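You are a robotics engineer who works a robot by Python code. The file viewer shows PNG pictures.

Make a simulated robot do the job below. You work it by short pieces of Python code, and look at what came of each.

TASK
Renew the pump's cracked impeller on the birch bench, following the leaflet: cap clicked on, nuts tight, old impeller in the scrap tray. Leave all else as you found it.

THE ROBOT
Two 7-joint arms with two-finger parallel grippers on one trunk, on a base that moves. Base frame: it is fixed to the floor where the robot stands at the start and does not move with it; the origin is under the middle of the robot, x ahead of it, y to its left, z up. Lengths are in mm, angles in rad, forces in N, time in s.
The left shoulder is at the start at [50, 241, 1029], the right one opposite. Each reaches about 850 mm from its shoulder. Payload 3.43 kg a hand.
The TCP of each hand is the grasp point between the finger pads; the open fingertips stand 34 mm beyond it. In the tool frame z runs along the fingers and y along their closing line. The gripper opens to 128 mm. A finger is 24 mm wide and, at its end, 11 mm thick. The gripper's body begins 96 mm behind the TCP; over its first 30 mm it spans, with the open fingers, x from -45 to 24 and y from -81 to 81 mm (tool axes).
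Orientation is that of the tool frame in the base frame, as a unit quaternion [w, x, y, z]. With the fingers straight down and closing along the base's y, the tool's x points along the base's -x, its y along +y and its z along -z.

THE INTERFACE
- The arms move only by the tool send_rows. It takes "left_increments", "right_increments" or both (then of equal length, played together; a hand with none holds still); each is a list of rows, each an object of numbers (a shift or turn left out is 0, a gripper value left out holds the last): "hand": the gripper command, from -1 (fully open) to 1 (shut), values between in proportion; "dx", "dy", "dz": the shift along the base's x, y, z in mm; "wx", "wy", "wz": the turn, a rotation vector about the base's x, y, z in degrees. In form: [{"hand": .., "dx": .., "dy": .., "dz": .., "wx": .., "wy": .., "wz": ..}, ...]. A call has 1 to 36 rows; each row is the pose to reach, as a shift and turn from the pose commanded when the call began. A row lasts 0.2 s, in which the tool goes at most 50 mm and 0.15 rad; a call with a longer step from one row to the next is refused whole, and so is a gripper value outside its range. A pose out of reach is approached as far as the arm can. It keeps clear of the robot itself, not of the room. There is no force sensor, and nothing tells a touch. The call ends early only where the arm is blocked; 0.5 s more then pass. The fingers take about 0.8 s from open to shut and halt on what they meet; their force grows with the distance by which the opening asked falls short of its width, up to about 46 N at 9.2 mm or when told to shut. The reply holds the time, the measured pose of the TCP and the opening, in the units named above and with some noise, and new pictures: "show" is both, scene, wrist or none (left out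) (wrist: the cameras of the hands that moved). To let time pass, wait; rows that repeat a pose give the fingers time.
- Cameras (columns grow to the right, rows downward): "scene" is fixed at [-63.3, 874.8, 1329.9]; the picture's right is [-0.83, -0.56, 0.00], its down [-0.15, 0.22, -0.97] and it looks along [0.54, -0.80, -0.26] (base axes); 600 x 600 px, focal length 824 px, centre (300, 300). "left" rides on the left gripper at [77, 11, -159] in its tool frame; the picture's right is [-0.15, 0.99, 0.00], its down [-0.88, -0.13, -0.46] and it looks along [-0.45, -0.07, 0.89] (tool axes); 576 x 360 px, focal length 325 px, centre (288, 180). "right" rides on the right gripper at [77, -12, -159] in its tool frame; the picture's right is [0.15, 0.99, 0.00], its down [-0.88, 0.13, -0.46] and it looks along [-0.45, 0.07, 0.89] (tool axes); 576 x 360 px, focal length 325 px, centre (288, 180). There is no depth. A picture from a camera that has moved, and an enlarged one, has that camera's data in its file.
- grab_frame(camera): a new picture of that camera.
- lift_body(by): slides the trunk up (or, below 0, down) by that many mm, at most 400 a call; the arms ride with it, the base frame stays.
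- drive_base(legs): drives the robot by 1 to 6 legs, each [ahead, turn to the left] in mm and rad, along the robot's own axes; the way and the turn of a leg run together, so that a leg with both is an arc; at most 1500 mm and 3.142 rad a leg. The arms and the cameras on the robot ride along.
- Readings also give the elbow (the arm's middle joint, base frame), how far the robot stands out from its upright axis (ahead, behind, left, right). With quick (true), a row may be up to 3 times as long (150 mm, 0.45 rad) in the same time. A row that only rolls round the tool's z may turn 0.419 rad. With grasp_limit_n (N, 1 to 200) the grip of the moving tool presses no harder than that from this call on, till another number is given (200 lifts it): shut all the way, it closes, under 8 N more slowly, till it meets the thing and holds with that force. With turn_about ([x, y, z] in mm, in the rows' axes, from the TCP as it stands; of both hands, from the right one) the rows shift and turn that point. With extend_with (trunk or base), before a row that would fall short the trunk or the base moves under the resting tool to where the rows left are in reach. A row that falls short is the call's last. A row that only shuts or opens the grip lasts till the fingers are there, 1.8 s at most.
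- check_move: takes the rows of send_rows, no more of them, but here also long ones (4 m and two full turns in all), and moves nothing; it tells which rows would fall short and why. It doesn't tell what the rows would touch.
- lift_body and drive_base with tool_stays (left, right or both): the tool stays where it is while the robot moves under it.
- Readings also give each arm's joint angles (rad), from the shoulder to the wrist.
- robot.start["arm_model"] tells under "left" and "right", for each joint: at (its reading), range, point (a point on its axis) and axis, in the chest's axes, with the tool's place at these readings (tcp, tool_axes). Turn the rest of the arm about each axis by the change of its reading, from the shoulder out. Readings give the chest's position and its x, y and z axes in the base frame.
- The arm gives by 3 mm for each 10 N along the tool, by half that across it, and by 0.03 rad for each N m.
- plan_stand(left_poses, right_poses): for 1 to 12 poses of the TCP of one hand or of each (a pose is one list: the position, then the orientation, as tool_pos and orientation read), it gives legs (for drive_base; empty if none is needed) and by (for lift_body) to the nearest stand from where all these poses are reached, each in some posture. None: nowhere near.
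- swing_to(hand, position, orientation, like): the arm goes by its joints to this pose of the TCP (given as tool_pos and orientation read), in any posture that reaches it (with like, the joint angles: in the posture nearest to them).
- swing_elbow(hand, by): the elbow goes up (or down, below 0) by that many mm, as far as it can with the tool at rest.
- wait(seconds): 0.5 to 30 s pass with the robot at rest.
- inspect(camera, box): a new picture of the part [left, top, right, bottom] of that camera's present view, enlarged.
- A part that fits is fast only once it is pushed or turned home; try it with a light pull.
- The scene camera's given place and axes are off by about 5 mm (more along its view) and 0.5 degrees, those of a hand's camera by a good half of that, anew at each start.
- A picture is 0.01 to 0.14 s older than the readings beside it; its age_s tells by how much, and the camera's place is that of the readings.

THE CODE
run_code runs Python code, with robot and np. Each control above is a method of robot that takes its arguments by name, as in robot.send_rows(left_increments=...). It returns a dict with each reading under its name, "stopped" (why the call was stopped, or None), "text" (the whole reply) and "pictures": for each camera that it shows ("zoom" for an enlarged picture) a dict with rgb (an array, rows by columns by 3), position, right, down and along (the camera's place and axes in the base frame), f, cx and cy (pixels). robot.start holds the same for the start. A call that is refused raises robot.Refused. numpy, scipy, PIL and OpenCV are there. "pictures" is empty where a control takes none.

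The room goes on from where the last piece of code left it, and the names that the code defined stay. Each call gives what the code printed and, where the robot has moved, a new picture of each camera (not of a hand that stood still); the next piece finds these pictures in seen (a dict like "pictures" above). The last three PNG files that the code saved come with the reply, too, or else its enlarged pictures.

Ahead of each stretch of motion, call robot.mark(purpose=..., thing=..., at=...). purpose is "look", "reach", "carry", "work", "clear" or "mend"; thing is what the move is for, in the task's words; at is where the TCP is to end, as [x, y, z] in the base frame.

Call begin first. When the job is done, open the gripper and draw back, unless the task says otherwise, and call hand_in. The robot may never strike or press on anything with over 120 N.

Request:
begin()

```text
The code runs in /workdir/runs/start0.
time_s: 0.0
left_tool_pos: [493.8, 116.7, 1092.0]
left_orientation: [0.002, 0.001, 1.0, 0.001]
left_grip_width: 128.1
left_joint angles: [2.143, 0.286, -1.525, 1.044, -1.171, 2.011, -2.279]
left_elbow: [302.5, 308.0, 1193.1]
right_tool_pos: [319.6, -192.2, 1116.4]
right_orientation: [0.0, 0.0, 1.0, 0.0]
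right_grip_width: 127.9
right_joint angles: [2.419, 0.737, -1.534, 1.742, -0.789, 2.011, -1.939]
right_elbow: [211.9, -435.2, 1211.4]
trunk travel left (down, up): [-200.0, 201.0]
robot x, y, heading: [-2.8, -1.0, -0.001]
stands out: [541.0, 280.0, 374.0, 497.0]
chest position: [0.2, -0.2, 1027.6]
chest axes: [[1.0, 0.0, 0.0], [0.0, 1.0, 0.0], [0.0, 0.0, 1.0]]
at 0 s; pictures: scene, right, left
```

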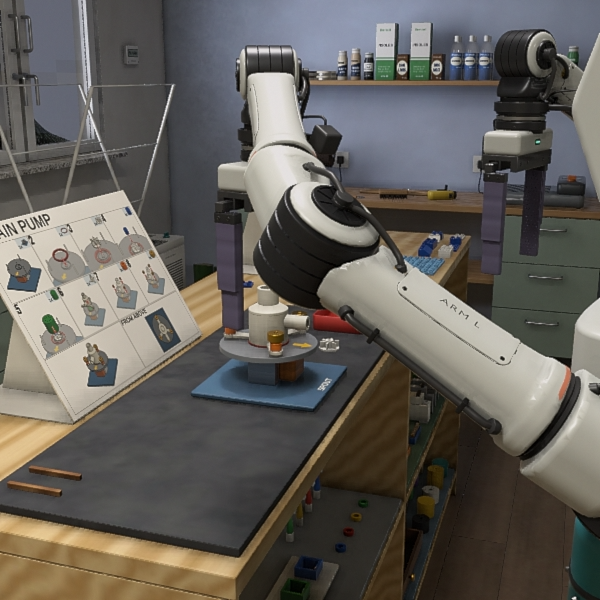

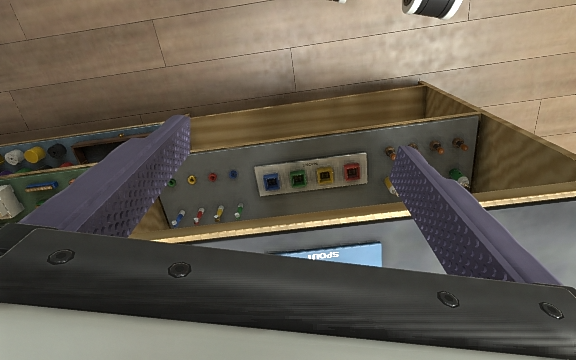

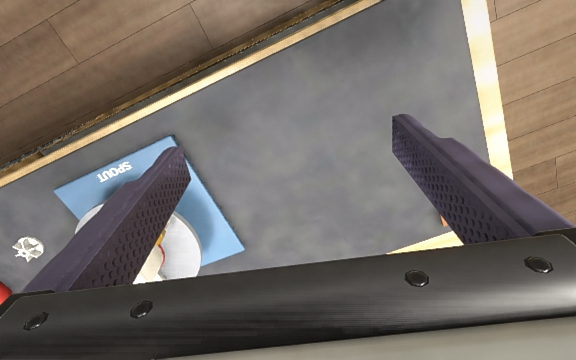

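```python
import json
print(robot.start.keys())
print(robot.start['text'][:2000])
print(robot.start['arm_model'])
r=robot.inspect(camera='scene',box=[0,180,210,430])
r=robot.inspect(camera='scene',box=[190,260,390,420])
```

```text
dict_keys(['stopped', 'text', 'time_s', 'left_tool_pos', 'left_orientation', 'left_grip_width', 'left_joint angles', 'left_elbow', 'right_tool_pos', 'right_orientation', 'right_grip_width', 'right_joint angles', 'right_elbow', 'trunk travel left (down, up)', 'robot x, y, heading', 'stands out', 'chest position', 'chest axes', 'pictures', 'arm_model'])
time_s: 0.0
left_tool_pos: [493.8, 116.7, 1092.0]
left_orientation: [0.002, 0.001, 1.0, 0.001]
left_grip_width: 128.1
left_joint angles: [2.143, 0.286, -1.525, 1.044, -1.171, 2.011, -2.279]
left_elbow: [302.5, 308.0, 1193.1]
right_tool_pos: [319.6, -192.2, 1116.4]
right_orientation: [0.0, 0.0, 1.0, 0.0]
right_grip_width: 127.9
right_joint angles: [2.419, 0.737, -1.534, 1.742, -0.789, 2.011, -1.939]
right_elbow: [211.9, -435.2, 1211.4]
trunk travel left (down, up): [-200.0, 201.0]
robot x, y, heading: [-2.8, -1.0, -0.001]
stands out: [541.0, 280.0, 374.0, 497.0]
chest position: [0.2, -0.2, 1027.6]
chest axes: [[1.0, 0.0, 0.0], [0.0, 1.0, 0.0], [0.0, 0.0, 1.0]]
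{'left': {'at': [2.14239, 0.28641, -1.52507, 1.04458, -1.17146, 2.00992, -2.27992], 'range': [[-1.15192, 2.96706], [-0.40143, 2.56563], [-2.56563, 2.56563], [0.03491, 2.51327], [-2.86234, 2.86234], [-2.00713, 2.00713], [-3.00197, 3.00197]], 'point': [[50.0, 176.7, 0.0], [50.0, 241.1, 0.0], [125.0, 267.4, 48.3], [304.4, 309.6, 164.7], [372.7, 258.2, 212.6], [492.9, 118.1, 299.5], [493.0, 118.1, 244.5]], 'axis': [[0.0, -1.0, 0.0], [-0.541, 0.0, 0.841], [-0.8068, -0.2825, -0.5189], [0.5513, -0.0439, -0.8332], [-0.5891, 0.6867, -0.4259], [0.7587, 0.6514, 0.001], [-0.0013, 0.0, 1.0]], 'slides': [False, False, False, False, False, False, False], 'tcp': [493.2, 118.1, 63.5], 'tool_axes': [[-1.0, -0.0004, -0.0013], [-0.0004, 1.0, 0.0], [0.0013, 0.0, -1.0]]}, 'right': {'at': [2.41938, 0.7367, -1.5338, 1.74184, -0.78889, 2.00992, -1.93958], 'range': [[-1.15192, 2.96706], [-0.40143, 2.56563], [-2.56563, 2.56563], [0.03491, 2.51327], [-2.86234, 2.86234], [-2.00713, 2.00713], [-3.00197, 3.00197]], 'point': [[50.0, -176.8, 0.0], [50.0, -241.2, 0.0], [95.5, -303.6, 51.7], [210.1, -434.6, 182.9], [252.5, -364.3, 236.5], [319.1, -192.2, 323.4], [319.2, -192.1, 268.4]], 'axis': [[0.0, -1.0, 0.0], [0.7504, 0.0, -0.661], [0.4896, -0.6718, 0.5558], [-0.7663, -0.0274, 0.6419], [0.3266, 0.8438, 0.4259], [-0.9326, 0.361, -0.0001], [0.0004, 0.0007, -1.0]], 'slides': [False, False, False, False, False, False, False], 'tcp': [319.2, -192.0, 87.4], 'tool_axes': [[-1.0, 0.0005, -0.0004], [0.0005, 1.0, 0.0007], [0.0004, 0.0007, -1.0]]}}
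at 0 s; pictures: 002_zoom.png, 003_zoom.png
```

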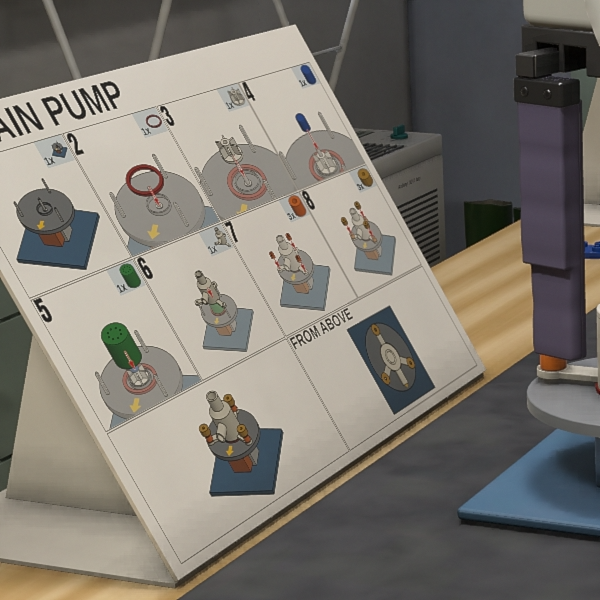

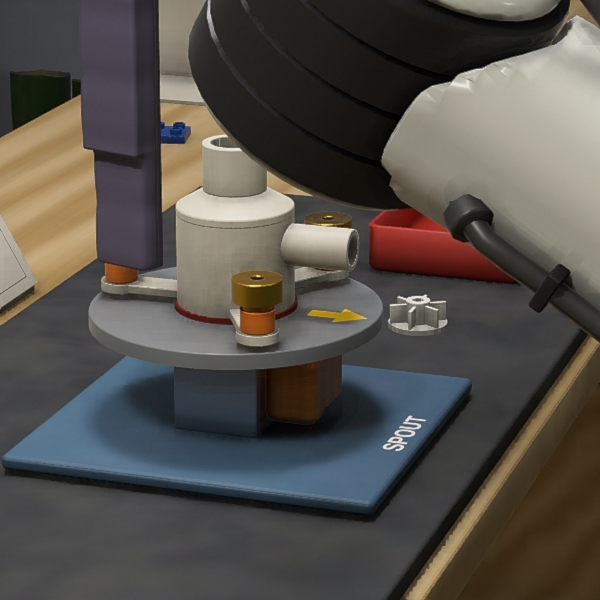

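```python
from PIL import Image
import cv2
def zoom(cam,box,name):
    r=robot.inspect(camera=cam,box=box)
    p=r['pictures']['zoom']
    Image.fromarray(p['rgb']).save(name+'.png')
    return p
p=zoom('scene',[0,215,95,310],'a')
p=zoom('scene',[65,200,165,300],'b')
p=zoom('scene',[10,270,110,370],'c')
print({k:v for k,v in p.items() if k!='rgb'})
```

```text
{'position': array([ -63.3,  874.8, 1329.9]), 'right': array([-0.8274, -0.5615,  0.    ]), 'down': array([-0.1468,  0.2163, -0.9652]), 'along': array([ 0.542 , -0.7987, -0.2614]), 'f': 4945.5, 'cx': 1740.0, 'cy': 180.0, 'age_s': 0.111}
at 0 s; pictures: a.png, b.png, c.png
```

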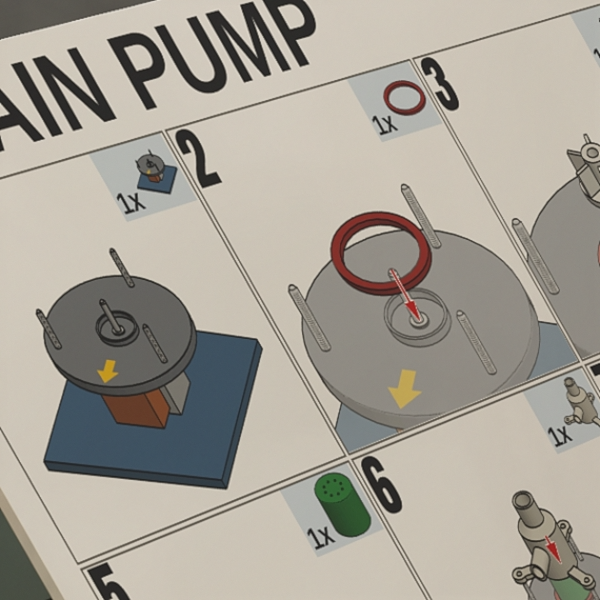

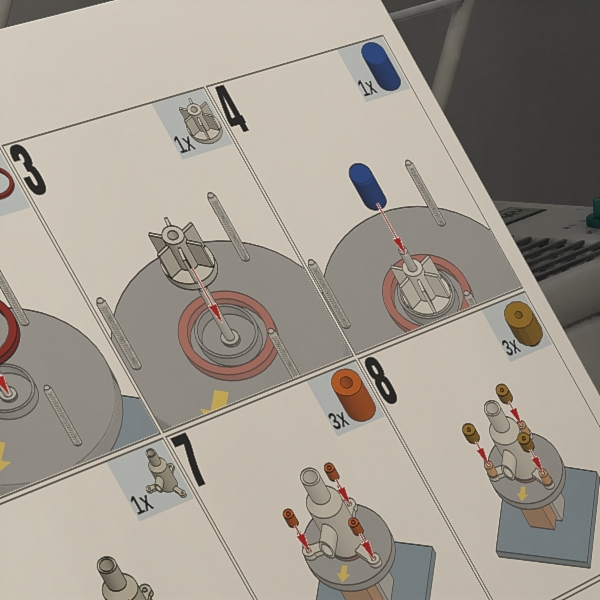

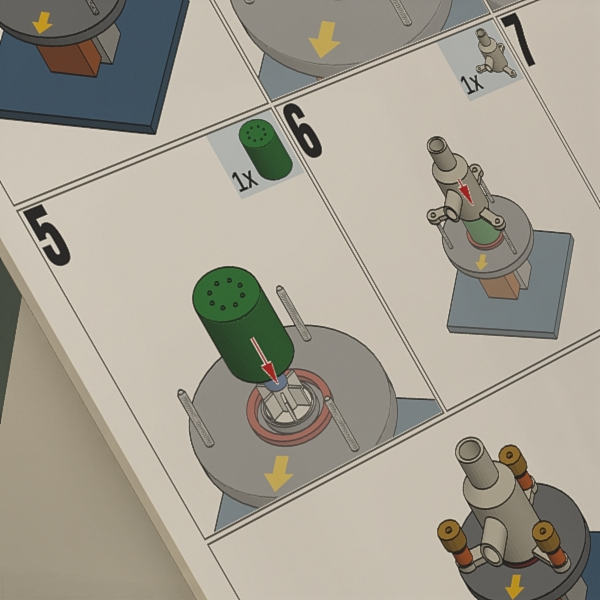

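```python
p=zoom('scene',[70,250,170,350],'a')
p=zoom('scene',[60,320,150,410],'b')
p=zoom('scene',[115,290,200,375],'c')
```

```text
at 0 s; pictures: a.png, b.png, c.png
```

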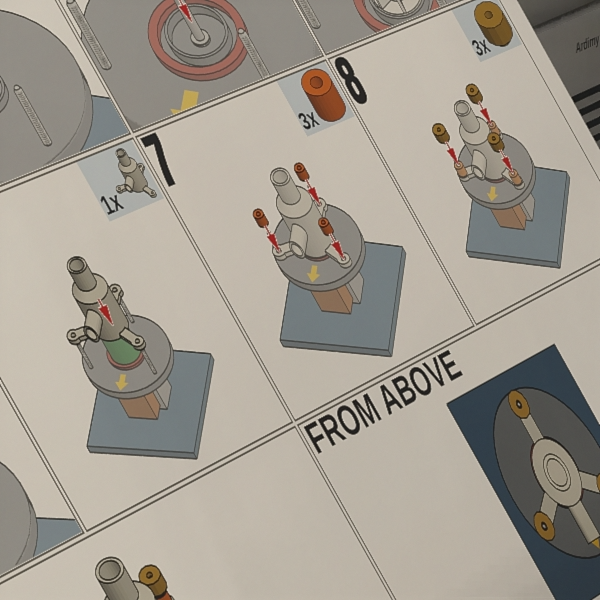

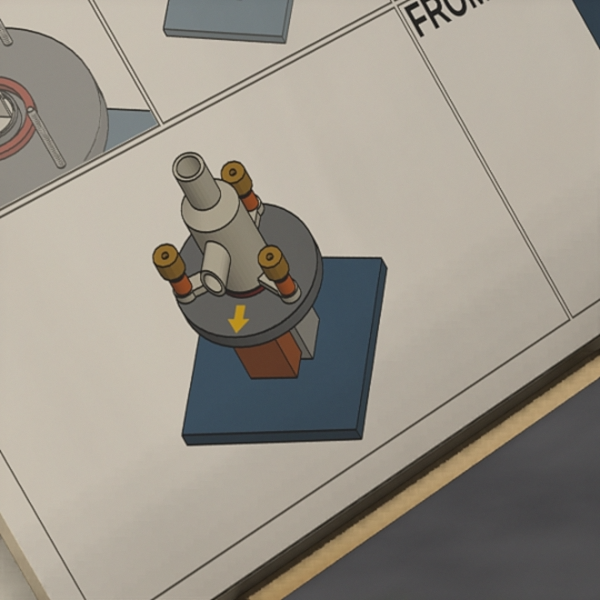

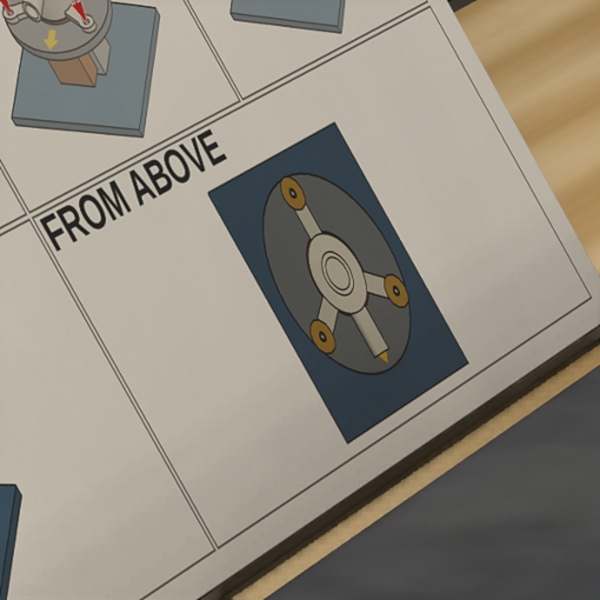

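```python
p=zoom('scene',[210,275,320,385],'a')
p=zoom('scene',[290,290,390,390],'b')
p=zoom('left',[0,120,260,300],'c')
for k,v in robot.start['pictures'].items(): print(k,{a:b for a,b in v.items() if a!='rgb'})
```

```text
scene {'position': array([ -63.3,  874.8, 1329.9]), 'right': array([-0.8274, -0.5615,  0.    ]), 'down': array([-0.1468,  0.2163, -0.9652]), 'along': array([ 0.542 , -0.7987, -0.2614]), 'f': 824.2, 'cx': 300.0, 'cy': 300.0, 'age_s': 0.111}
right {'position': array([ 242. , -202.2, 1274.6]), 'right': array([-1.464e-01,  9.892e-01,  7.000e-04]), 'down': array([0.88  , 0.1299, 0.4569]), 'along': array([ 0.4519,  0.0675, -0.8895]), 'f': 325.0, 'cx': 288.0, 'cy': 180.0, 'age_s': 0.101}
left {'position': array([ 416.2,  128.8, 1252.9]), 'right': array([1.449e-01, 9.895e-01, 1.000e-04]), 'down': array([ 0.8803, -0.129 ,  0.4566]), 'along': array([ 0.4517, -0.066 , -0.8897]), 'f': 325.0, 'cx': 288.0, 'cy': 180.0, 'age_s': 0.092}
at 0 s; pictures: a.png, b.png, c.png
```

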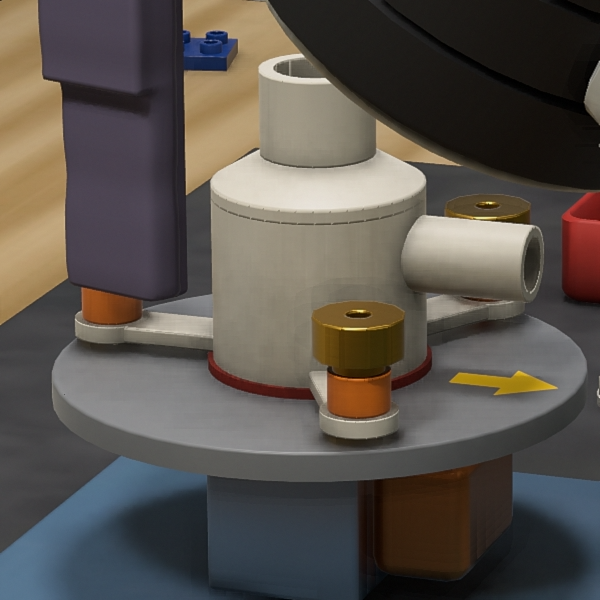

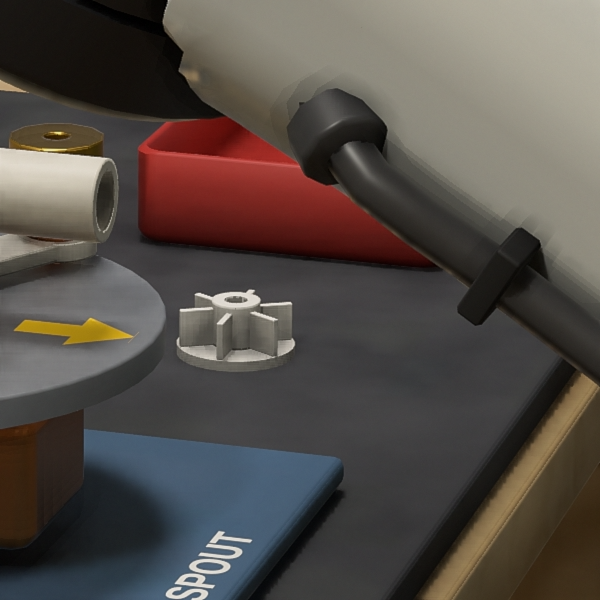

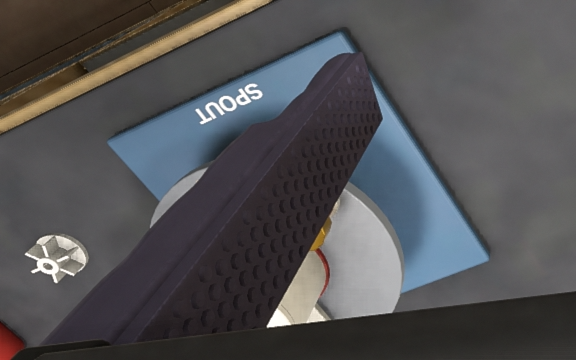

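```python
p=zoom('scene',[0,420,160,580],'a')
p=zoom('scene',[360,190,500,330],'b')
p=zoom('right',[130,100,480,300],'c')
```

```text
at 0 s; pictures: a.png, b.png, c.png
```

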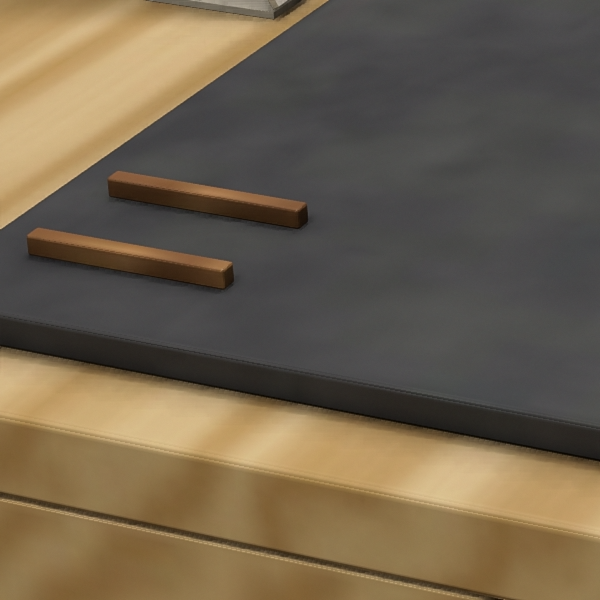

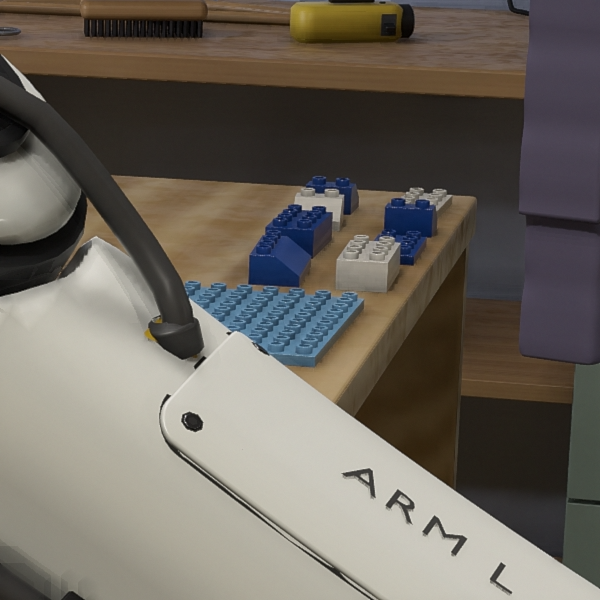

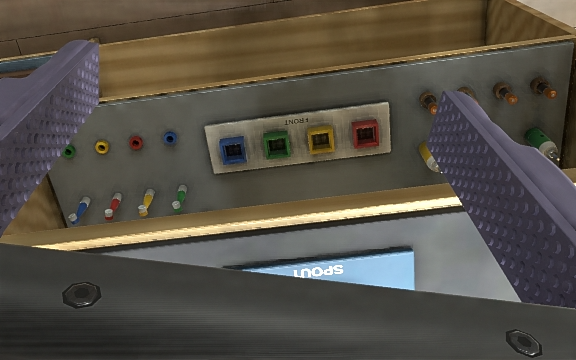

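```python
from scipy.spatial.transform import Rotation as Rot
from PIL import ImageDraw
np.set_printoptions(precision=2,suppress=True,linewidth=150)
def ray(p,u,v):
    d=np.array(p['along'])+np.array(p['right'])*(u-p['cx'])/p['f']+np.array(p['down'])*(v-p['cy'])/p['f']
    return np.array(p['position'],float),d/np.linalg.norm(d)
def onz(p,u,v,z):
    o,d=ray(p,u,v); return o+d*(z-o[2])/d[2]
def proj(p,X):
    X=np.array(X,float)-np.array(p['position'])
    zz=X@np.array(p['along'])
    return np.stack([p['cx']+p['f']*(X@np.array(p['right']))/zz,p['cy']+p['f']*(X@np.array(p['down']))/zz],-1)
def tri(*obs):
    A=np.zeros((3,3));b=np.zeros(3)
    for p,u,v in obs:
        o,d=ray(p,u,v);M=np.eye(3)-np.outer(d,d);A+=M;b+=M@o
    X=np.linalg.solve(A,b)
    return X,[float(np.round(np.linalg.norm(np.cross(X-ray(*ob)[0],ray(*ob)[1])),2)) for ob in obs]
S1=zoom('scene',[185,270,355,440],'a')
L1=zoom('left',[0,120,260,300],'b')
R1=zoom('right',[250,215,410,295],'c')
for p in (S1,L1,R1): print(p['rgb'].shape,p['f'],p['cx'],p['cy'])
```

```text
(600, 600, 3) 2909.1 405.9 105.9
(360, 576, 3) 649.9 576.0 120.0
(360, 576, 3) 1169.9 136.8 -90.0
at 0 s; pictures: a.png, b.png, c.png
```

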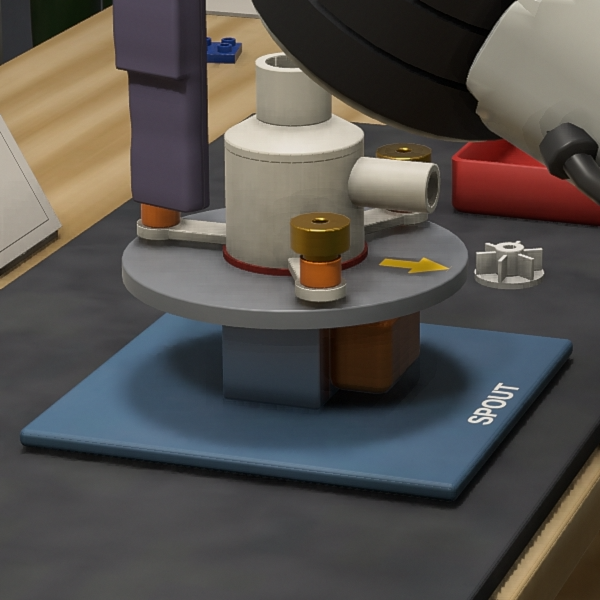

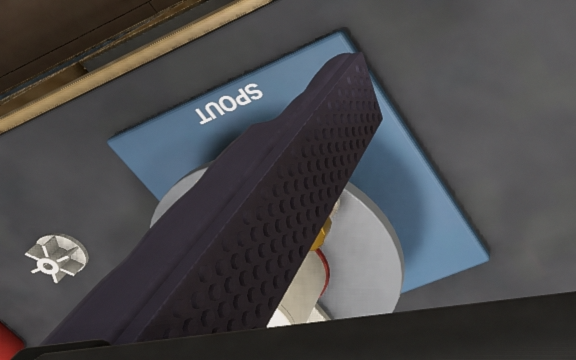

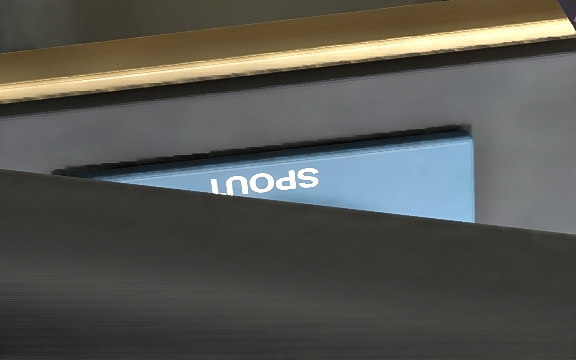

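```python
print('A near-left',tri((S1,457,488),(L1,345,28)),tri((S1,457,488),(L1,345,28),(R1,473,137)),tri((L1,345,28),(R1,473,137)))
print('B near-right',tri((S1,572,341),(L1,107,142)))
print('C far-left',tri((S1,20,433),(L1,490,260)))
print('imp',tri((S1,509,245),(L1,48,265)))
```

```text
A near-left (array([523.61, -26.56, 881.46]), [0.19, 0.19]) (array([521.52, -21.88, 886.47]), [2.74, 2.49, 2.43]) (array([520.05, -22.07, 891.83]), [0.44, 0.44])
B near-right (array([ 577.89, -206.28,  878.96]), [0.62, 0.62])
C far-left (array([709.86,  22.82, 879.56]), [0.12, 0.12])
imp (array([ 662.39, -286.73,  888.15]), [0.83, 0.83])
at 0 s; pictures: none, as the robot has not moved
```

```python
import time
S0=robot.start['pictures']['scene']
for n,uv,z in [('mat near corner',(240,548),872),('mat front',(388,352),872),('mat back',(0,484),872),('mat back2',(222,326),872),('bench corner',(237,575),864),('bench far corner',(471,235),864),('leaf b0',(75,422),864),('leaf b1',(202,335),864),('bar1',(30,472),872),('bar1',(82,481),872),('bar2',(8,488),872),('bar2',(62,496),872)]:
    print(n,onz(S0,*uv,z))
print('tray',onz(S1,455,210,872),onz(S1,600,222,872))
C=np.array([643.9,-91.7])
def zat(p,xy,u,v):
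    o,d=ray(p,u,v); t=((np.array(xy)-o[:2])@d[:2])/(d[:2]@d[:2]); X=o+t*d; return X
for n,uv in [('neck top',(294,61)),('shoulder',(294,142)),('disc top',(295,257))]:
    print(n,zat(S1,C,*uv))
for z in (975,980,985):
    print(z,onz(S1,320,220,z),onz(S1,404,149,z))
q=[0,0,1,0]
print(robot.plan_stand(right_poses=[[710,-75,1010]+q,[644,-92,1130]+q,[662,-287,910]+q,[720,-420,960]+q,[560,100,910]+q]))
```

```text
mat near corner [399.77 299.97 872.  ]
mat front [ 568.07 -325.74  872.  ]
mat back [714.84 350.5  872.  ]
mat back2 [ 902.67 -284.26  872.  ]
bench corner [380.89 328.92 864.  ]
bench far corner [  897.05 -1469.42   864.  ]
leaf b0 [796.59 167.89 864.  ]
leaf b1 [ 913.75 -238.77  864.  ]
bar1 [710.79 311.24 872.  ]
bar1 [641.5  291.81 872.  ]
bar2 [698.96 351.41 872.  ]
bar2 [632.52 329.05 872.  ]
tray [ 745.59 -363.7   872.  ] [ 670.96 -388.62  872.  ]
neck top [ 647.94  -88.72 1025.57]
shoulder [648.22 -88.51 989.84]
disc top [648.29 -88.46 938.17]
975 [601.62 -42.68 975.  ] [ 632.3  -148.74  975.  ]
980 [592.26 -29.76 980.  ] [ 622.5  -134.32  980.  ]
985 [582.89 -16.83 985.  ] [ 612.7 -119.9  985. ]
{'stopped': None, 'text': 'legs: [[150.0, 0.0], [0.0, 0.262]]\nby: 100.0', 'legs': [[150.0, 0.0], [0.0, 0.262]], 'by': 100.0, 'pictures': {}}
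at 0 s; pictures: scene
```

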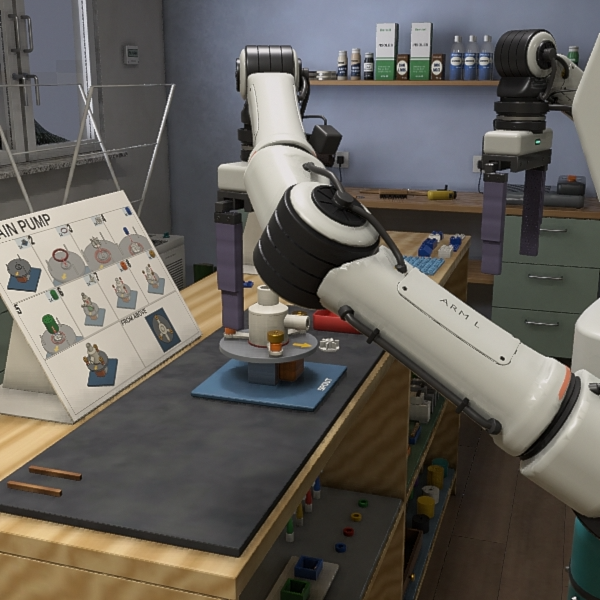

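```python
from scipy.optimize import least_squares
AM=robot.start['arm_model']
def fk(hand,q,full=False):
    m=AM[hand];T=np.eye(4);pts=[]
    for i in range(7):
        a=np.array(m['axis'][i]);a/=np.linalg.norm(a);p=np.array(m['point'][i])
        pts.append(T[:3,:3]@p+T[:3,3])
        R=Rot.from_rotvec(a*(q[i]-m['at'][i])).as_matrix()
        Ti=np.eye(4);Ti[:3,:3]=R;Ti[:3,3]=p-R@p
        T=T@Ti
    P=T[:3,:3]@np.array(m['tcp'])+T[:3,3]
    Rm=T[:3,:3]@np.array(m['tool_axes']).T
    return (P,Rm,pts) if full else (P,Rm)
def Rz(d): return Rot.from_euler('z',d,degrees=True).as_matrix()
R0=np.diag([-1.,1,-1])
def ik(hand,P,Rm,q0):
    rg=np.array(AM[hand]['range'])
    def f(q):
        p,r=fk(hand,q)
        return np.r_[p-P,300*Rot.from_matrix(r@Rm.T).as_rotvec(),0.5*(q-q0)[:6]]
    s=least_squares(f,np.clip(q0,rg[:,0]+1e-3,rg[:,1]-1e-3),bounds=(rg[:,0],rg[:,1]))
    return s.x,np.linalg.norm(f(s.x)[:6])
TH=16.0
U=np.array([np.cos(np.radians(TH)),np.sin(np.radians(TH)),0]);V=np.array([-U[1],U[0],0])
def B(u,v,z): return u*U+v*V+np.array([0,0,z])
def uv(X): return np.array([X[0]*U[0]+X[1]*U[1],X[0]*V[0]+X[1]*V[1],X[2]])
Rs=robot.start['pictures']['right']
print('wheel',onz(Rs,432,18,40),onz(Rs,432,18,0),onz(Rs,338,2,60))
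q0=np.array(robot.start['right_joint angles'])
for su,sv,cz in [(130,-60,1210),(130,-120,1210),(130,-120,1150)]:
    print(su,sv,cz)
    for t in [(656,-265,1000),(656,-265,1080),(562,-212,1000),(562,-318,1000),(594,-265,1140),(558,-458,910),(570,-620,950),(540,-100,910),(660,-60,910)]:
        q,e=ik('right',np.array(t)-[su,sv,cz],R0,q0)
        print('  ',t,q,round(e,1),fk('right',q,True)[2][3]+[su,sv,cz])
```

```text
wheel [184.95 285.3   40.  ] [183.1 301.1   0. ] [185.95 -43.89  60.  ]
130 -60 1210
   (656, -265, 1000) [ 1.84  0.62 -1.9   1.48 -1.33  1.43 -2.34] 0.0 [ 435.48 -465.68 1274.54]
   (656, -265, 1080) [ 1.97  0.6  -1.85  1.42 -1.24  1.57 -2.37] 0.0 [ 427.82 -460.61 1308.29]
   (562, -212, 1000) [ 1.87  0.66 -1.85  1.88 -1.37  1.41 -1.98] 0.0 [ 426.51 -476.79 1279.9 ]
   (562, -318, 1000) [ 1.91  0.96 -1.91  1.92 -1.41  1.45 -2.22] 0.0 [ 365.61 -543.33 1268.41]
   (594, -265, 1140) [ 2.1   0.71 -1.78  1.63 -1.17  1.69 -2.23] 0.0 [ 396.67 -487.48 1331.82]
   (558, -458, 910) [ 1.8   1.23 -2.06  1.78 -1.55  1.29 -2.61] 0.0 [ 299.39 -587.38 1228.27]
   (570, -620, 950) [ 1.72  1.36 -1.83  1.45 -1.57  1.45 -3.  ] 25.4 [ 264.02 -600.15 1217.55]
   (540, -100, 910) [ 1.68  0.32 -1.9   1.77 -1.52  1.26 -1.71] 0.0 [ 479.23 -380.03 1237.08]
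   (660, -60, 910) [ 1.64  0.04 -1.94  1.1  -1.33  1.29 -2.13] 0.0 [ 490.16 -294.91 1225.77]
130 -120 1210
   (656, -265, 1000) [ 1.83  0.48 -1.88  1.43 -1.31  1.42 -2.24] 0.0 [ 456.43 -486.11 1276.87]
   (656, -265, 1080) [ 1.96  0.46 -1.83  1.37 -1.22  1.56 -2.28] 0.0 [ 447.36 -481.44 1312.71]
   (562, -212, 1000) [ 1.85  0.48 -1.83  1.8  -1.35  1.39 -1.88] 0.0 [ 453.56 -488.25 1284.24]
   (562, -318, 1000) [ 1.88  0.79 -1.88  1.91 -1.39  1.43 -2.07] 0.0 [ 401.34 -569.03 1275.57]
   (594, -265, 1140) [ 2.08  0.56 -1.75  1.59 -1.14  1.66 -2.13] 0.0 [ 420.4  -507.96 1340.99]
   (558, -458, 910) [ 1.78  1.12 -2.03  1.87 -1.57  1.28 -2.42] 0.0 [ 329.02 -632.86 1231.91]
   (570, -620, 950) [ 1.89  1.31 -2.04  1.53 -1.48  1.41 -2.95] 0.0 [ 275.02 -656.15 1231.46]
   (540, -100, 910) [ 1.68  0.13 -1.9   1.62 -1.47  1.25 -1.68] 0.0 [ 488.71 -381.72 1237.7 ]
   (660, -60, 910) [ 1.62 -0.16 -1.95  0.87 -1.28  1.31 -2.16] 0.0 [ 482.8  -292.28 1216.99]
130 -120 1150
   (656, -265, 1000) [ 1.93  0.47 -1.85  1.4  -1.24  1.52 -2.26] 0.0 [ 449.63 -483.49 1243.97]
   (656, -265, 1080) [ 2.04  0.43 -1.8   1.28 -1.15  1.67 -2.32] 0.0 [ 440.62 -471.33 1278.19]
   (562, -212, 1000) [ 1.96  0.48 -1.78  1.76 -1.24  1.49 -1.91] 0.0 [ 444.04 -488.01 1253.4 ]
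   (562, -318, 1000) [ 1.99  0.79 -1.82  1.87 -1.28  1.54 -2.1 ] 0.0 [ 394.18 -567.43 1239.91]
   (594, -265, 1140) [ 2.17  0.51 -1.72  1.46 -1.07  1.77 -2.18] 0.0 [ 413.21 -494.73 1305.79]
   (558, -458, 910) [ 1.89  1.15 -1.98  1.89 -1.48  1.42 -2.43] 0.0 [ 319.49 -636.11 1188.12]
   (570, -620, 950) [ 1.99  1.31 -1.98  1.52 -1.47  1.58 -2.95] 0.0 [ 271.57 -656.25 1182.33]
   (540, -100, 910) [ 1.79  0.15 -1.83  1.64 -1.36  1.33 -1.7 ] 0.0 [ 482.96 -387.44 1213.34]
   (660, -60, 910) [ 1.73 -0.15 -1.9   0.9  -1.23  1.4  -2.15] 0.0 [ 481.28 -297.57 1190.86]
at 0 s; pictures: none, as the robot has not moved
```

```python
robot.mark(purpose='reach',thing='pump',at=[500,-76,1296])
r=robot.lift_body(by=180)
r=robot.drive_base(legs=[[145,0.279]])
print(r['text'])
```

```text
time_s: 4.8
left_tool_pos: [583.6, 266.5, 1272.3]
left_orientation: [0.001, -0.138, 0.99, 0.0]
left_grip_width: 128.1
left_joint angles: [2.145, 0.284, -1.524, 1.04, -1.171, 2.014, -2.281]
left_elbow: [353.2, 399.8, 1374.0]
right_tool_pos: [501.3, -77.4, 1297.5]
right_orientation: [0.001, -0.137, 0.991, 0.0]
right_grip_width: 127.9
right_joint angles: [2.421, 0.733, -1.532, 1.737, -0.789, 2.012, -1.941]
right_elbow: [460.2, -339.8, 1389.8]
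trunk travel left (down, up): [-378.0, 23.0]
robot x, y, heading: [142.8, 18.1, 0.274]
stands out: [541.0, 280.0, 373.0, 496.0]
chest position: [142.1, 20.0, 1206.6]
chest axes: [[0.9625, 0.2714, 0.0001], [-0.2714, 0.9625, 0.0001], [0.0, -0.0001, 1.0]]
at 5 s; pictures: scene, right, left
```

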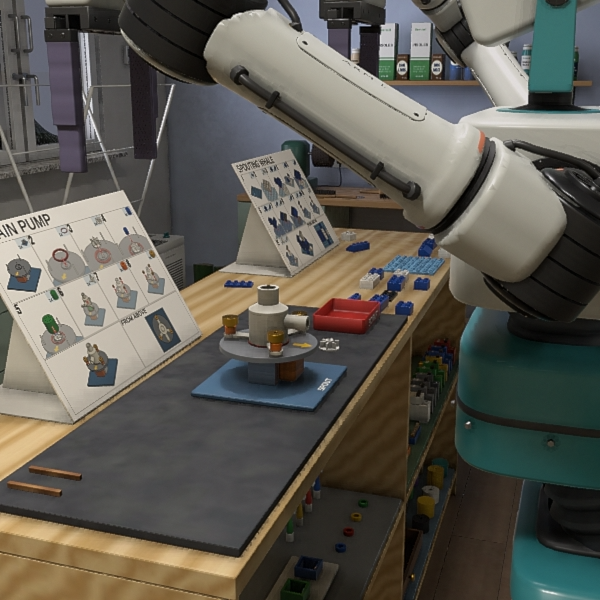

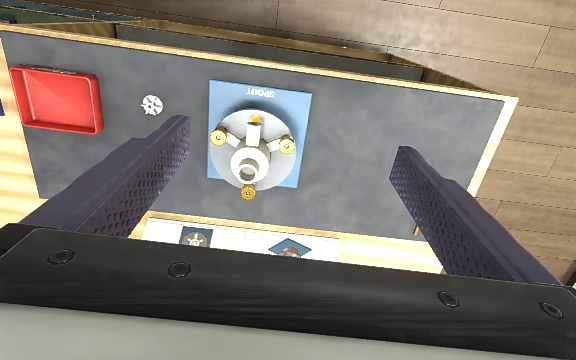

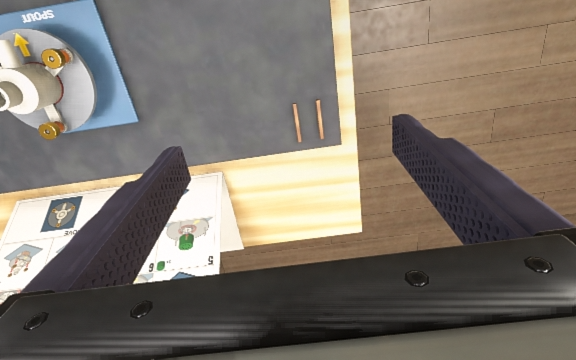

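```python
S2=zoom('scene',[215,272,325,382],'a')
R2=zoom('right',[160,90,340,202],'b')
L2=zoom('left',[0,20,200,145],'c')
for p in (S2,R2,L2): print(p['rgb'].shape,p['f'],p['cx'],p['cy'],p['position'])
```

```text
(600, 600, 3) 4495.9 463.6 152.7 [ -63.3  874.8 1329.9]
(360, 576, 3) 1039.9 409.6 288.8 [ 430.2 -109.5 1456.5]
(360, 576, 3) 935.9 829.4 460.8 [ 506.2  256.9 1432.7]
at 5 s; pictures: a.png, b.png, c.png
```

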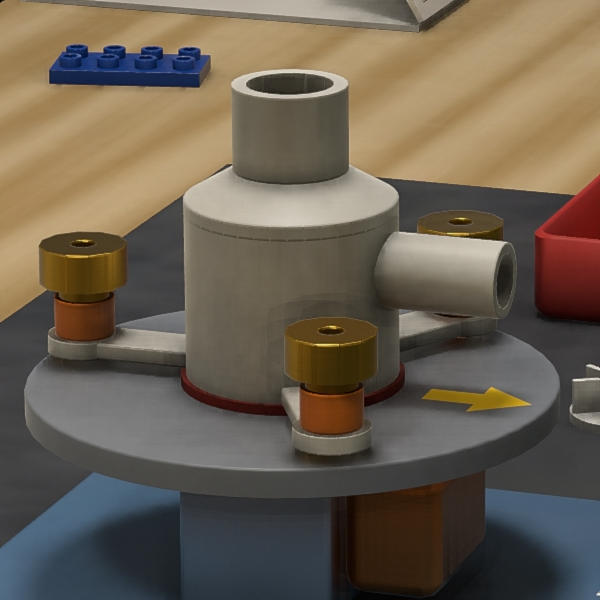

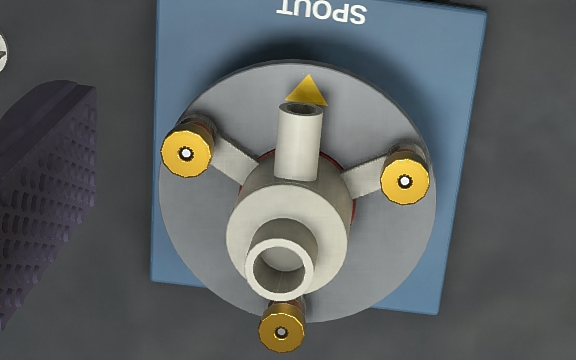

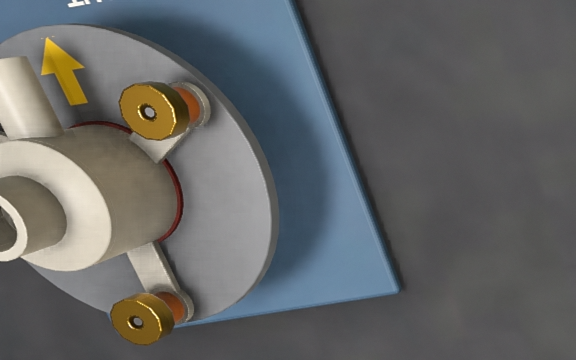

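```python
obs={'nL':[(S2,331.5,330),(R2,404.5,181),(L2,149.5,112)],
'nF':[(S2,83.5,243),(R2,281.5,332),(L2,137.5,322)],
'nR':[(S2,460.5,221.5),(R2,186,154)],
'neck':[(S2,290,83.5),(R2,279.5,269.5)]}
for k,o in obs.items():
    X,e=tri(*o[:2]);print(k,'SR',X,uv(X),e)
    if len(o)>2:
        X,e=tri(*o[1:]);print(k,'RL',X,uv(X),e)
        X,e=tri(o[0],o[2]);print(k,'SL',X,uv(X),e)
Rf=seen['right'];Sf=seen['scene']
for n,a,b in [('impeller',(330,339.5),(151,105))]:
    X,e=tri((Sf,*a),(Rf,*b));print(n,X,uv(X),e)
Ra=zoom('right',[0,50,190,169],'a')
Sa=zoom('scene',[300,280,400,380],'b')
Rb=zoom('right',[130,90,290,190],'c')
```

```text
nL SR [598.8  -36.27 977.58] [ 565.6  -199.92  977.58] [1.77, 1.77]
nL RL [596.86 -37.19 988.98] [ 563.49 -200.27  988.98] [0.43, 0.43]
nL SL [601.41 -45.51 974.57] [ 565.57 -209.52  974.57] [1.73, 1.73]
nF SR [702.12 -61.2  978.64] [ 658.05 -252.36  978.64] [1.98, 1.98]
nF RL [698.13 -61.51 990.48] [ 654.13 -251.56  990.48] [0.65, 0.65]
nF SL [706.82 -72.12 974.54] [ 659.56 -264.15  974.54] [1.56, 1.56]
nR SR [ 628.36 -138.83  978.18] [ 565.75 -306.65  978.18] [2.41, 2.41]
neck SR [ 643.01  -78.89 1029.13] [ 596.36 -253.07 1029.13] [1.89, 1.89]
impeller [ 653.56 -269.15  894.85] [ 554.05 -438.87  894.85] [2.43, 2.43]
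at 5 s; pictures: a.png, b.png, c.png
```

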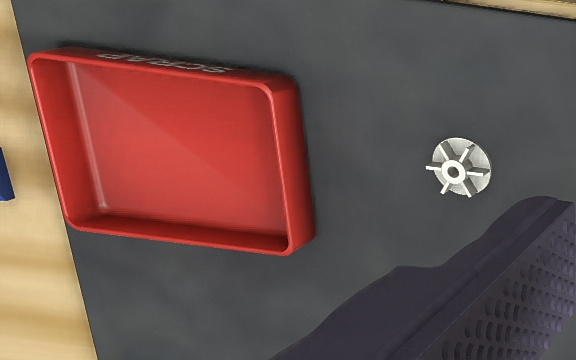

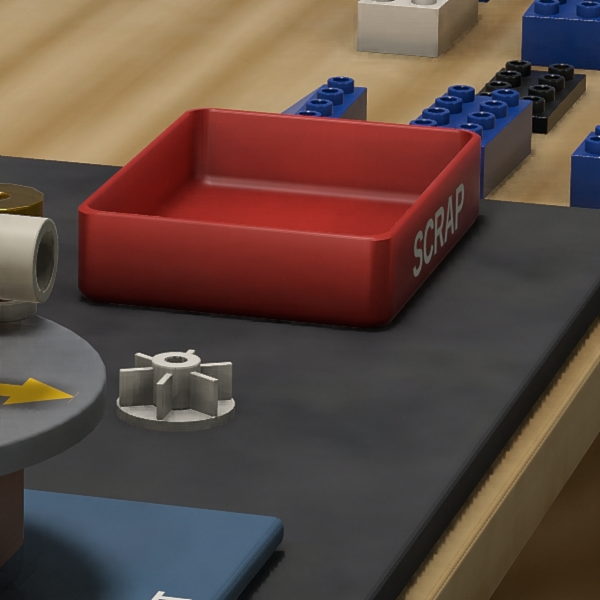

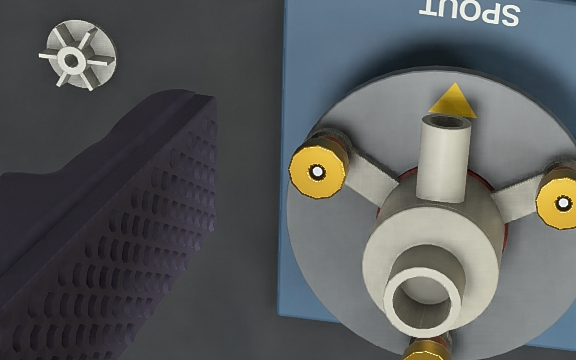

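```python
print({k:v for k,v in r.items() if k not in('text','pictures')})
def qR(q): return Rot.from_quat([q[1],q[2],q[3],q[0]]).as_matrix()
def Rq(R):
    x=Rot.from_matrix(R).as_quat(); return [x[3],x[0],x[1],x[2]]
rr=robot.inspect(camera='right',box=[120,100,216,160]);print(rr['text'],rr.keys())
Fa=rr['pictures']['zoom'];Image.fromarray(Fa['rgb']).resize((1152,720),Image.LANCZOS).save('a.png')
Fb=robot.inspect(camera='right',box=[370,135,466,195])['pictures']['zoom'];Image.fromarray(Fb['rgb']).resize((1152,720),Image.LANCZOS).save('b.png')
for p in (Fa,Fb): print({k:v for k,v in p.items() if k!='rgb'})
Sg=zoom('scene',[310,0,410,100],'c')
```

```text
{'stopped': None, 'time_s': 4.8, 'left_tool_pos': [583.6, 266.5, 1272.3], 'left_orientation': [0.001, -0.138, 0.99, 0.0], 'left_grip_width': 128.1, 'left_joint angles': [2.145, 0.284, -1.524, 1.04, -1.171, 2.014, -2.281], 'left_elbow': [353.2, 399.8, 1374.0], 'right_tool_pos': [501.3, -77.4, 1297.5], 'right_orientation': [0.001, -0.137, 0.991, 0.0], 'right_grip_width': 127.9, 'right_joint angles': [2.421, 0.733, -1.532, 1.737, -0.789, 2.012, -1.941], 'right_elbow': [460.2, -339.8, 1389.8], 'trunk travel left (down, up)': [-378.0, 23.0], 'robot x, y, heading': [142.8, 18.1, 0.274], 'stands out': [541.0, 280.0, 373.0, 496.0], 'chest position': [142.1, 20.0, 1206.6], 'chest axes': [[0.9625, 0.2714, 0.0001], [-0.2714, 0.9625, 0.0001], [0.0, -0.0001, 1.0]]}
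6.00 times; it has an f, cx and cy of its own dict_keys(['stopped', 'text', '6.00 times; it has an f, cx and cy of its own', 'pictures'])
{'position': array([ 430.2, -109.5, 1456.5]), 'right': array([-0.41,  0.91,  0.  ]), 'down': array([0.81, 0.36, 0.46]), 'along': array([ 0.42,  0.19, -0.89]), 'f': 1949.8, 'cx': 1008.0, 'cy': 480.0, 'age_s': 0.095}
{'position': array([ 430.2, -109.5, 1456.5]), 'right': array([-0.41,  0.91,  0.  ]), 'down': array([0.81, 0.36, 0.46]), 'along': array([ 0.42,  0.19, -0.89]), 'f': 1949.8, 'cx': -492.0, 'cy': 270.0, 'age_s': 0.095}
at 5 s; pictures: a.png, b.png, c.png
```

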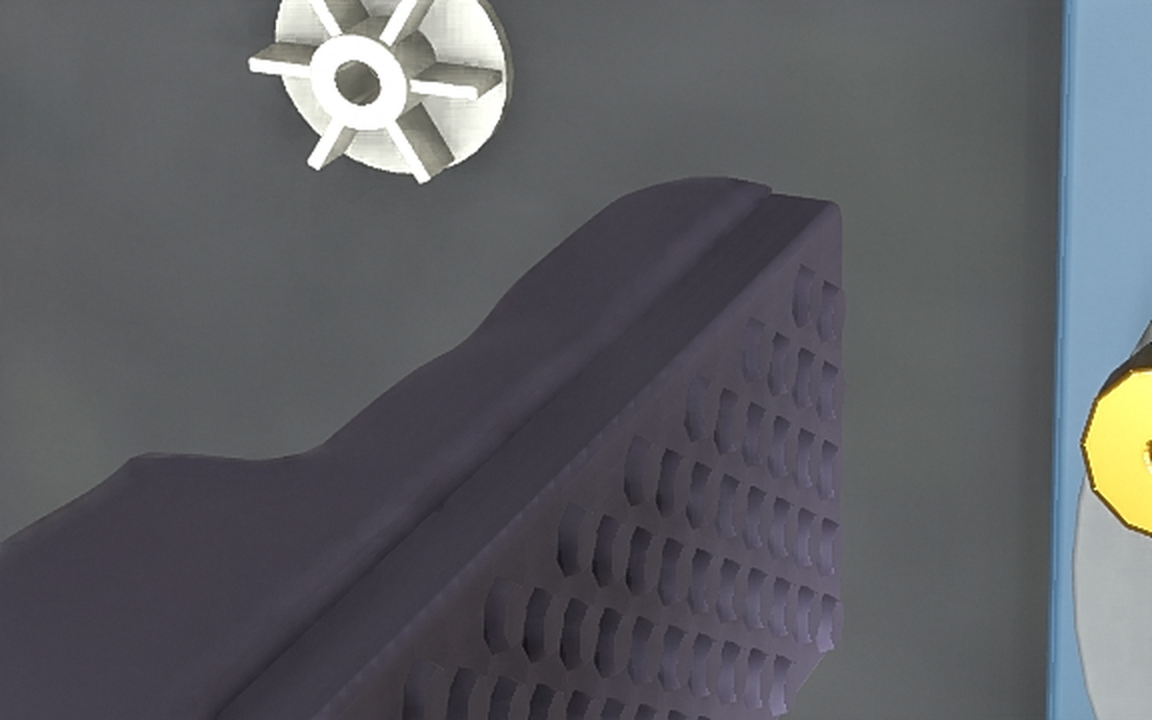

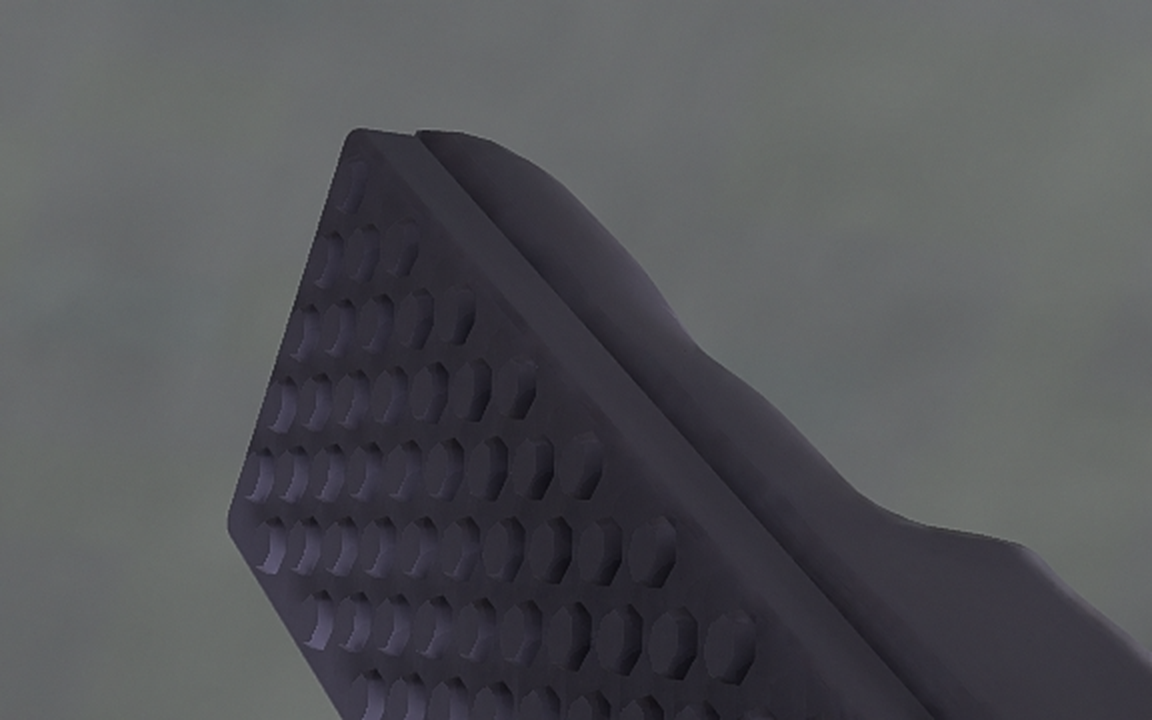

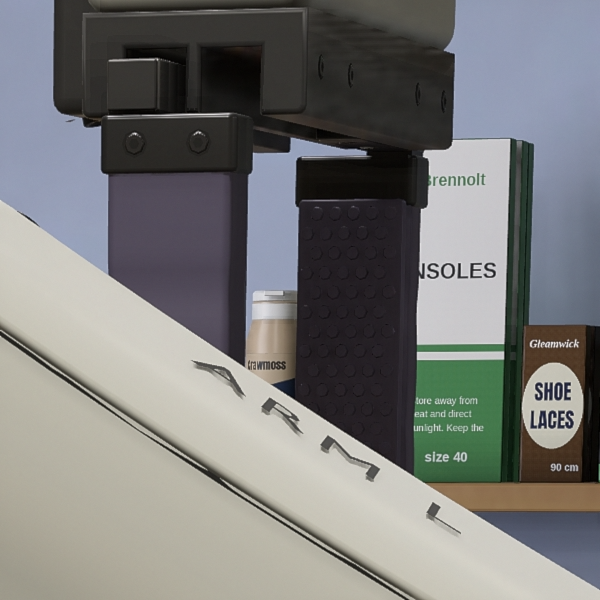

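```python
def camR(p): return np.array([p['right'],p['down'],p['along']]).T
Rt=qR(r['right_orientation']);Pt=np.array(r['right_tool_pos'])
print(Rt.T@(Fa['position']-Pt));np.set_printoptions(precision=4);print(Rt.T@camR(Fa))
Rs_=qR(robot.start['right_orientation']);Ps_=np.array(robot.start['right_tool_pos'])
print(Rs_.T@(Rs['position']-Ps_));print(Rs_.T@camR(Rs))
np.set_printoptions(precision=2)
for p,y in((Fa,-64),(Fb,64)):
    for x in(12,-12):
        print(y,x,2*proj(p,Pt+Rt@[x,y,34]))
for i in range(3):
    g=robot.grab_frame(camera='right');print(g['text'],g['pictures']['right']['position'],g['pictures']['right']['along']*1000)
```

```text
[  76.83  -11.65 -159.15]
[[ 0.1454 -0.8816 -0.4489]
 [ 0.9894  0.1289  0.0677]
 [-0.0019 -0.4541  0.891 ]]
[  77.6  -10.  -158.2]
[[ 0.1464 -0.88   -0.4519]
 [ 0.9892  0.1299  0.0675]
 [-0.0007 -0.4569  0.8895]]
-64 12 [801.03 224.08]
-64 -12 [798.53 658.01]
64 12 [245.68 146.77]
64 -12 [121.95 546.37]
taken [ 430.2 -109.5 1456.5] [ 415.5  187.2 -890.1]
taken [ 430.2 -109.5 1456.5] [ 415.5  187.2 -890.1]
taken [ 430.2 -109.5 1456.5] [ 415.5  187.2 -890.1]
at 5 s; pictures: none, as the robot has not moved
```

```python
a_=np.array([-0.4507,0.0672,0.8901]);r_=np.array([0.1460,0.9893,0.0]);a_/=np.linalg.norm(a_);r_=r_-a_*(a_@r_);r_/=np.linalg.norm(r_)
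M0R=np.array([r_,np.cross(a_,r_),a_]).T; M0p=np.array([77.0,-11.5,-159.0])
def toolpose(p):
    Rt=camR(p)@M0R.T
    Rt=Rot.from_matrix(Rt).as_matrix()
    return np.array(p['position'])-Rt@M0p,Rt
def Ryaw(y): return Rz(TH+y)@R0
def g2h(w): return float(np.clip(1-2*w/128.0,-1,1))
P,Rm=toolpose(Fa)
CMD={'p':P.copy(),'R':Rm.copy(),'yaw':0.0,'w':128.0}
print(P,Rot.from_matrix(Rm@Ryaw(0).T).as_rotvec(degrees=True))
LOG=[]
def mkrows(wps,vy=8.2):
    # wps: dicts p (bench u,v,z), yaw, w (opening), v (mm per row), n (rows)
    p0=uv(CMD['p']);y0=CMD['yaw'];w0=CMD['w'];out=[]
    for wp in wps:
        p1=np.array(wp.get('p',p0),float);y1=wp.get('yaw',y0);w1=wp.get('w',w0)
        n=max(wp.get('n',1),int(np.ceil(np.linalg.norm(p1-p0)/wp.get('v',40)-1e-6)),int(np.ceil(abs(y1-y0)/wp.get('vy',vy)-1e-6)))
        for i in range(1,n+1):
            s=i/n; out.append((p0+(p1-p0)*s,y0+(y1-y0)*s,w1 if wp.get('now') else w0+(w1-w0)*s))
        p0,y0,w0=p1,y1,w1
    return out
def torows(pts):
    rows=[];E=Rot.from_matrix(Ryaw(CMD['yaw'])@CMD['R'].T)
    for p,y,w in pts:
        d=B(*p)-CMD['p']
        if E.magnitude()<1e-6: rv=np.array([0,0,y-CMD['yaw']])
        else: rv=Rot.from_matrix(Ryaw(y)@CMD['R'].T).as_rotvec(degrees=True)
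        rows.append(dict(hand=g2h(w),dx=float(d[0]),dy=float(d[1]),dz=float(d[2]),wx=float(rv[0]),wy=float(rv[1]),wz=float(rv[2])))
    return rows
def status(r):
    global LAST
    LAST=r
    p=r['pictures'].get('right') or robot.grab_frame(camera='right')['pictures']['right']
    P,Rm=toolpose(p)
    LOG.append((np.array(r['right_tool_pos']),qR(r['right_orientation']),P,Rm,CMD['p'].copy(),CMD['R'].copy(),np.array(r['right_joint angles'])))
    print('t',r['time_s'],'cmd',uv(CMD['p']),'yaw',round(CMD['yaw'],1),'| err cam',uv(P-CMD['p']),uv(Rot.from_matrix(Rm@CMD['R'].T).as_rotvec(degrees=True)),'read',uv(np.array(r['right_tool_pos'])-CMD['p']),'w',r['right_grip_width'],'q7',r['right_joint angles'][6],'stopped',r['stopped'])
def go(wps,**kw):
    pts=mkrows(wps)
    while pts:
        ch,pts=pts[:36],pts[36:]
        r=robot.send_rows(right_increments=torows(ch),**kw)
        p,y,w=ch[-1];CMD.update(p=B(*p),R=Ryaw(y),yaw=y,w=w)
        status(r)
        if r['stopped']: print(r['text']);raise RuntimeError('stopped')
    return r
def chk(wps):
    print(robot.check_move(right_increments=torows(mkrows(wps))[:36])['text'])
chk([dict(p=(530,-205,1200),yaw=-135,w=80),dict(p=(565,-200,1090),yaw=-270,w=40)])
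```

```text
[ 501.18  -77.5  1297.51] [ 0.04  0.01 -0.3 ]
right hand would fall short: row 23, 24, 25, 26, 27, 28, 29, 30, 31, 32, 33, 34 (row 23: joint 6, 7 at its end (1 is at the shoulder); short by 3.0 mm and 2.007 rad; another posture of the arm reaches the last pose; with extend_with the robot looks for a place from which the rows are in reach)
at 5 s; pictures: scene
```

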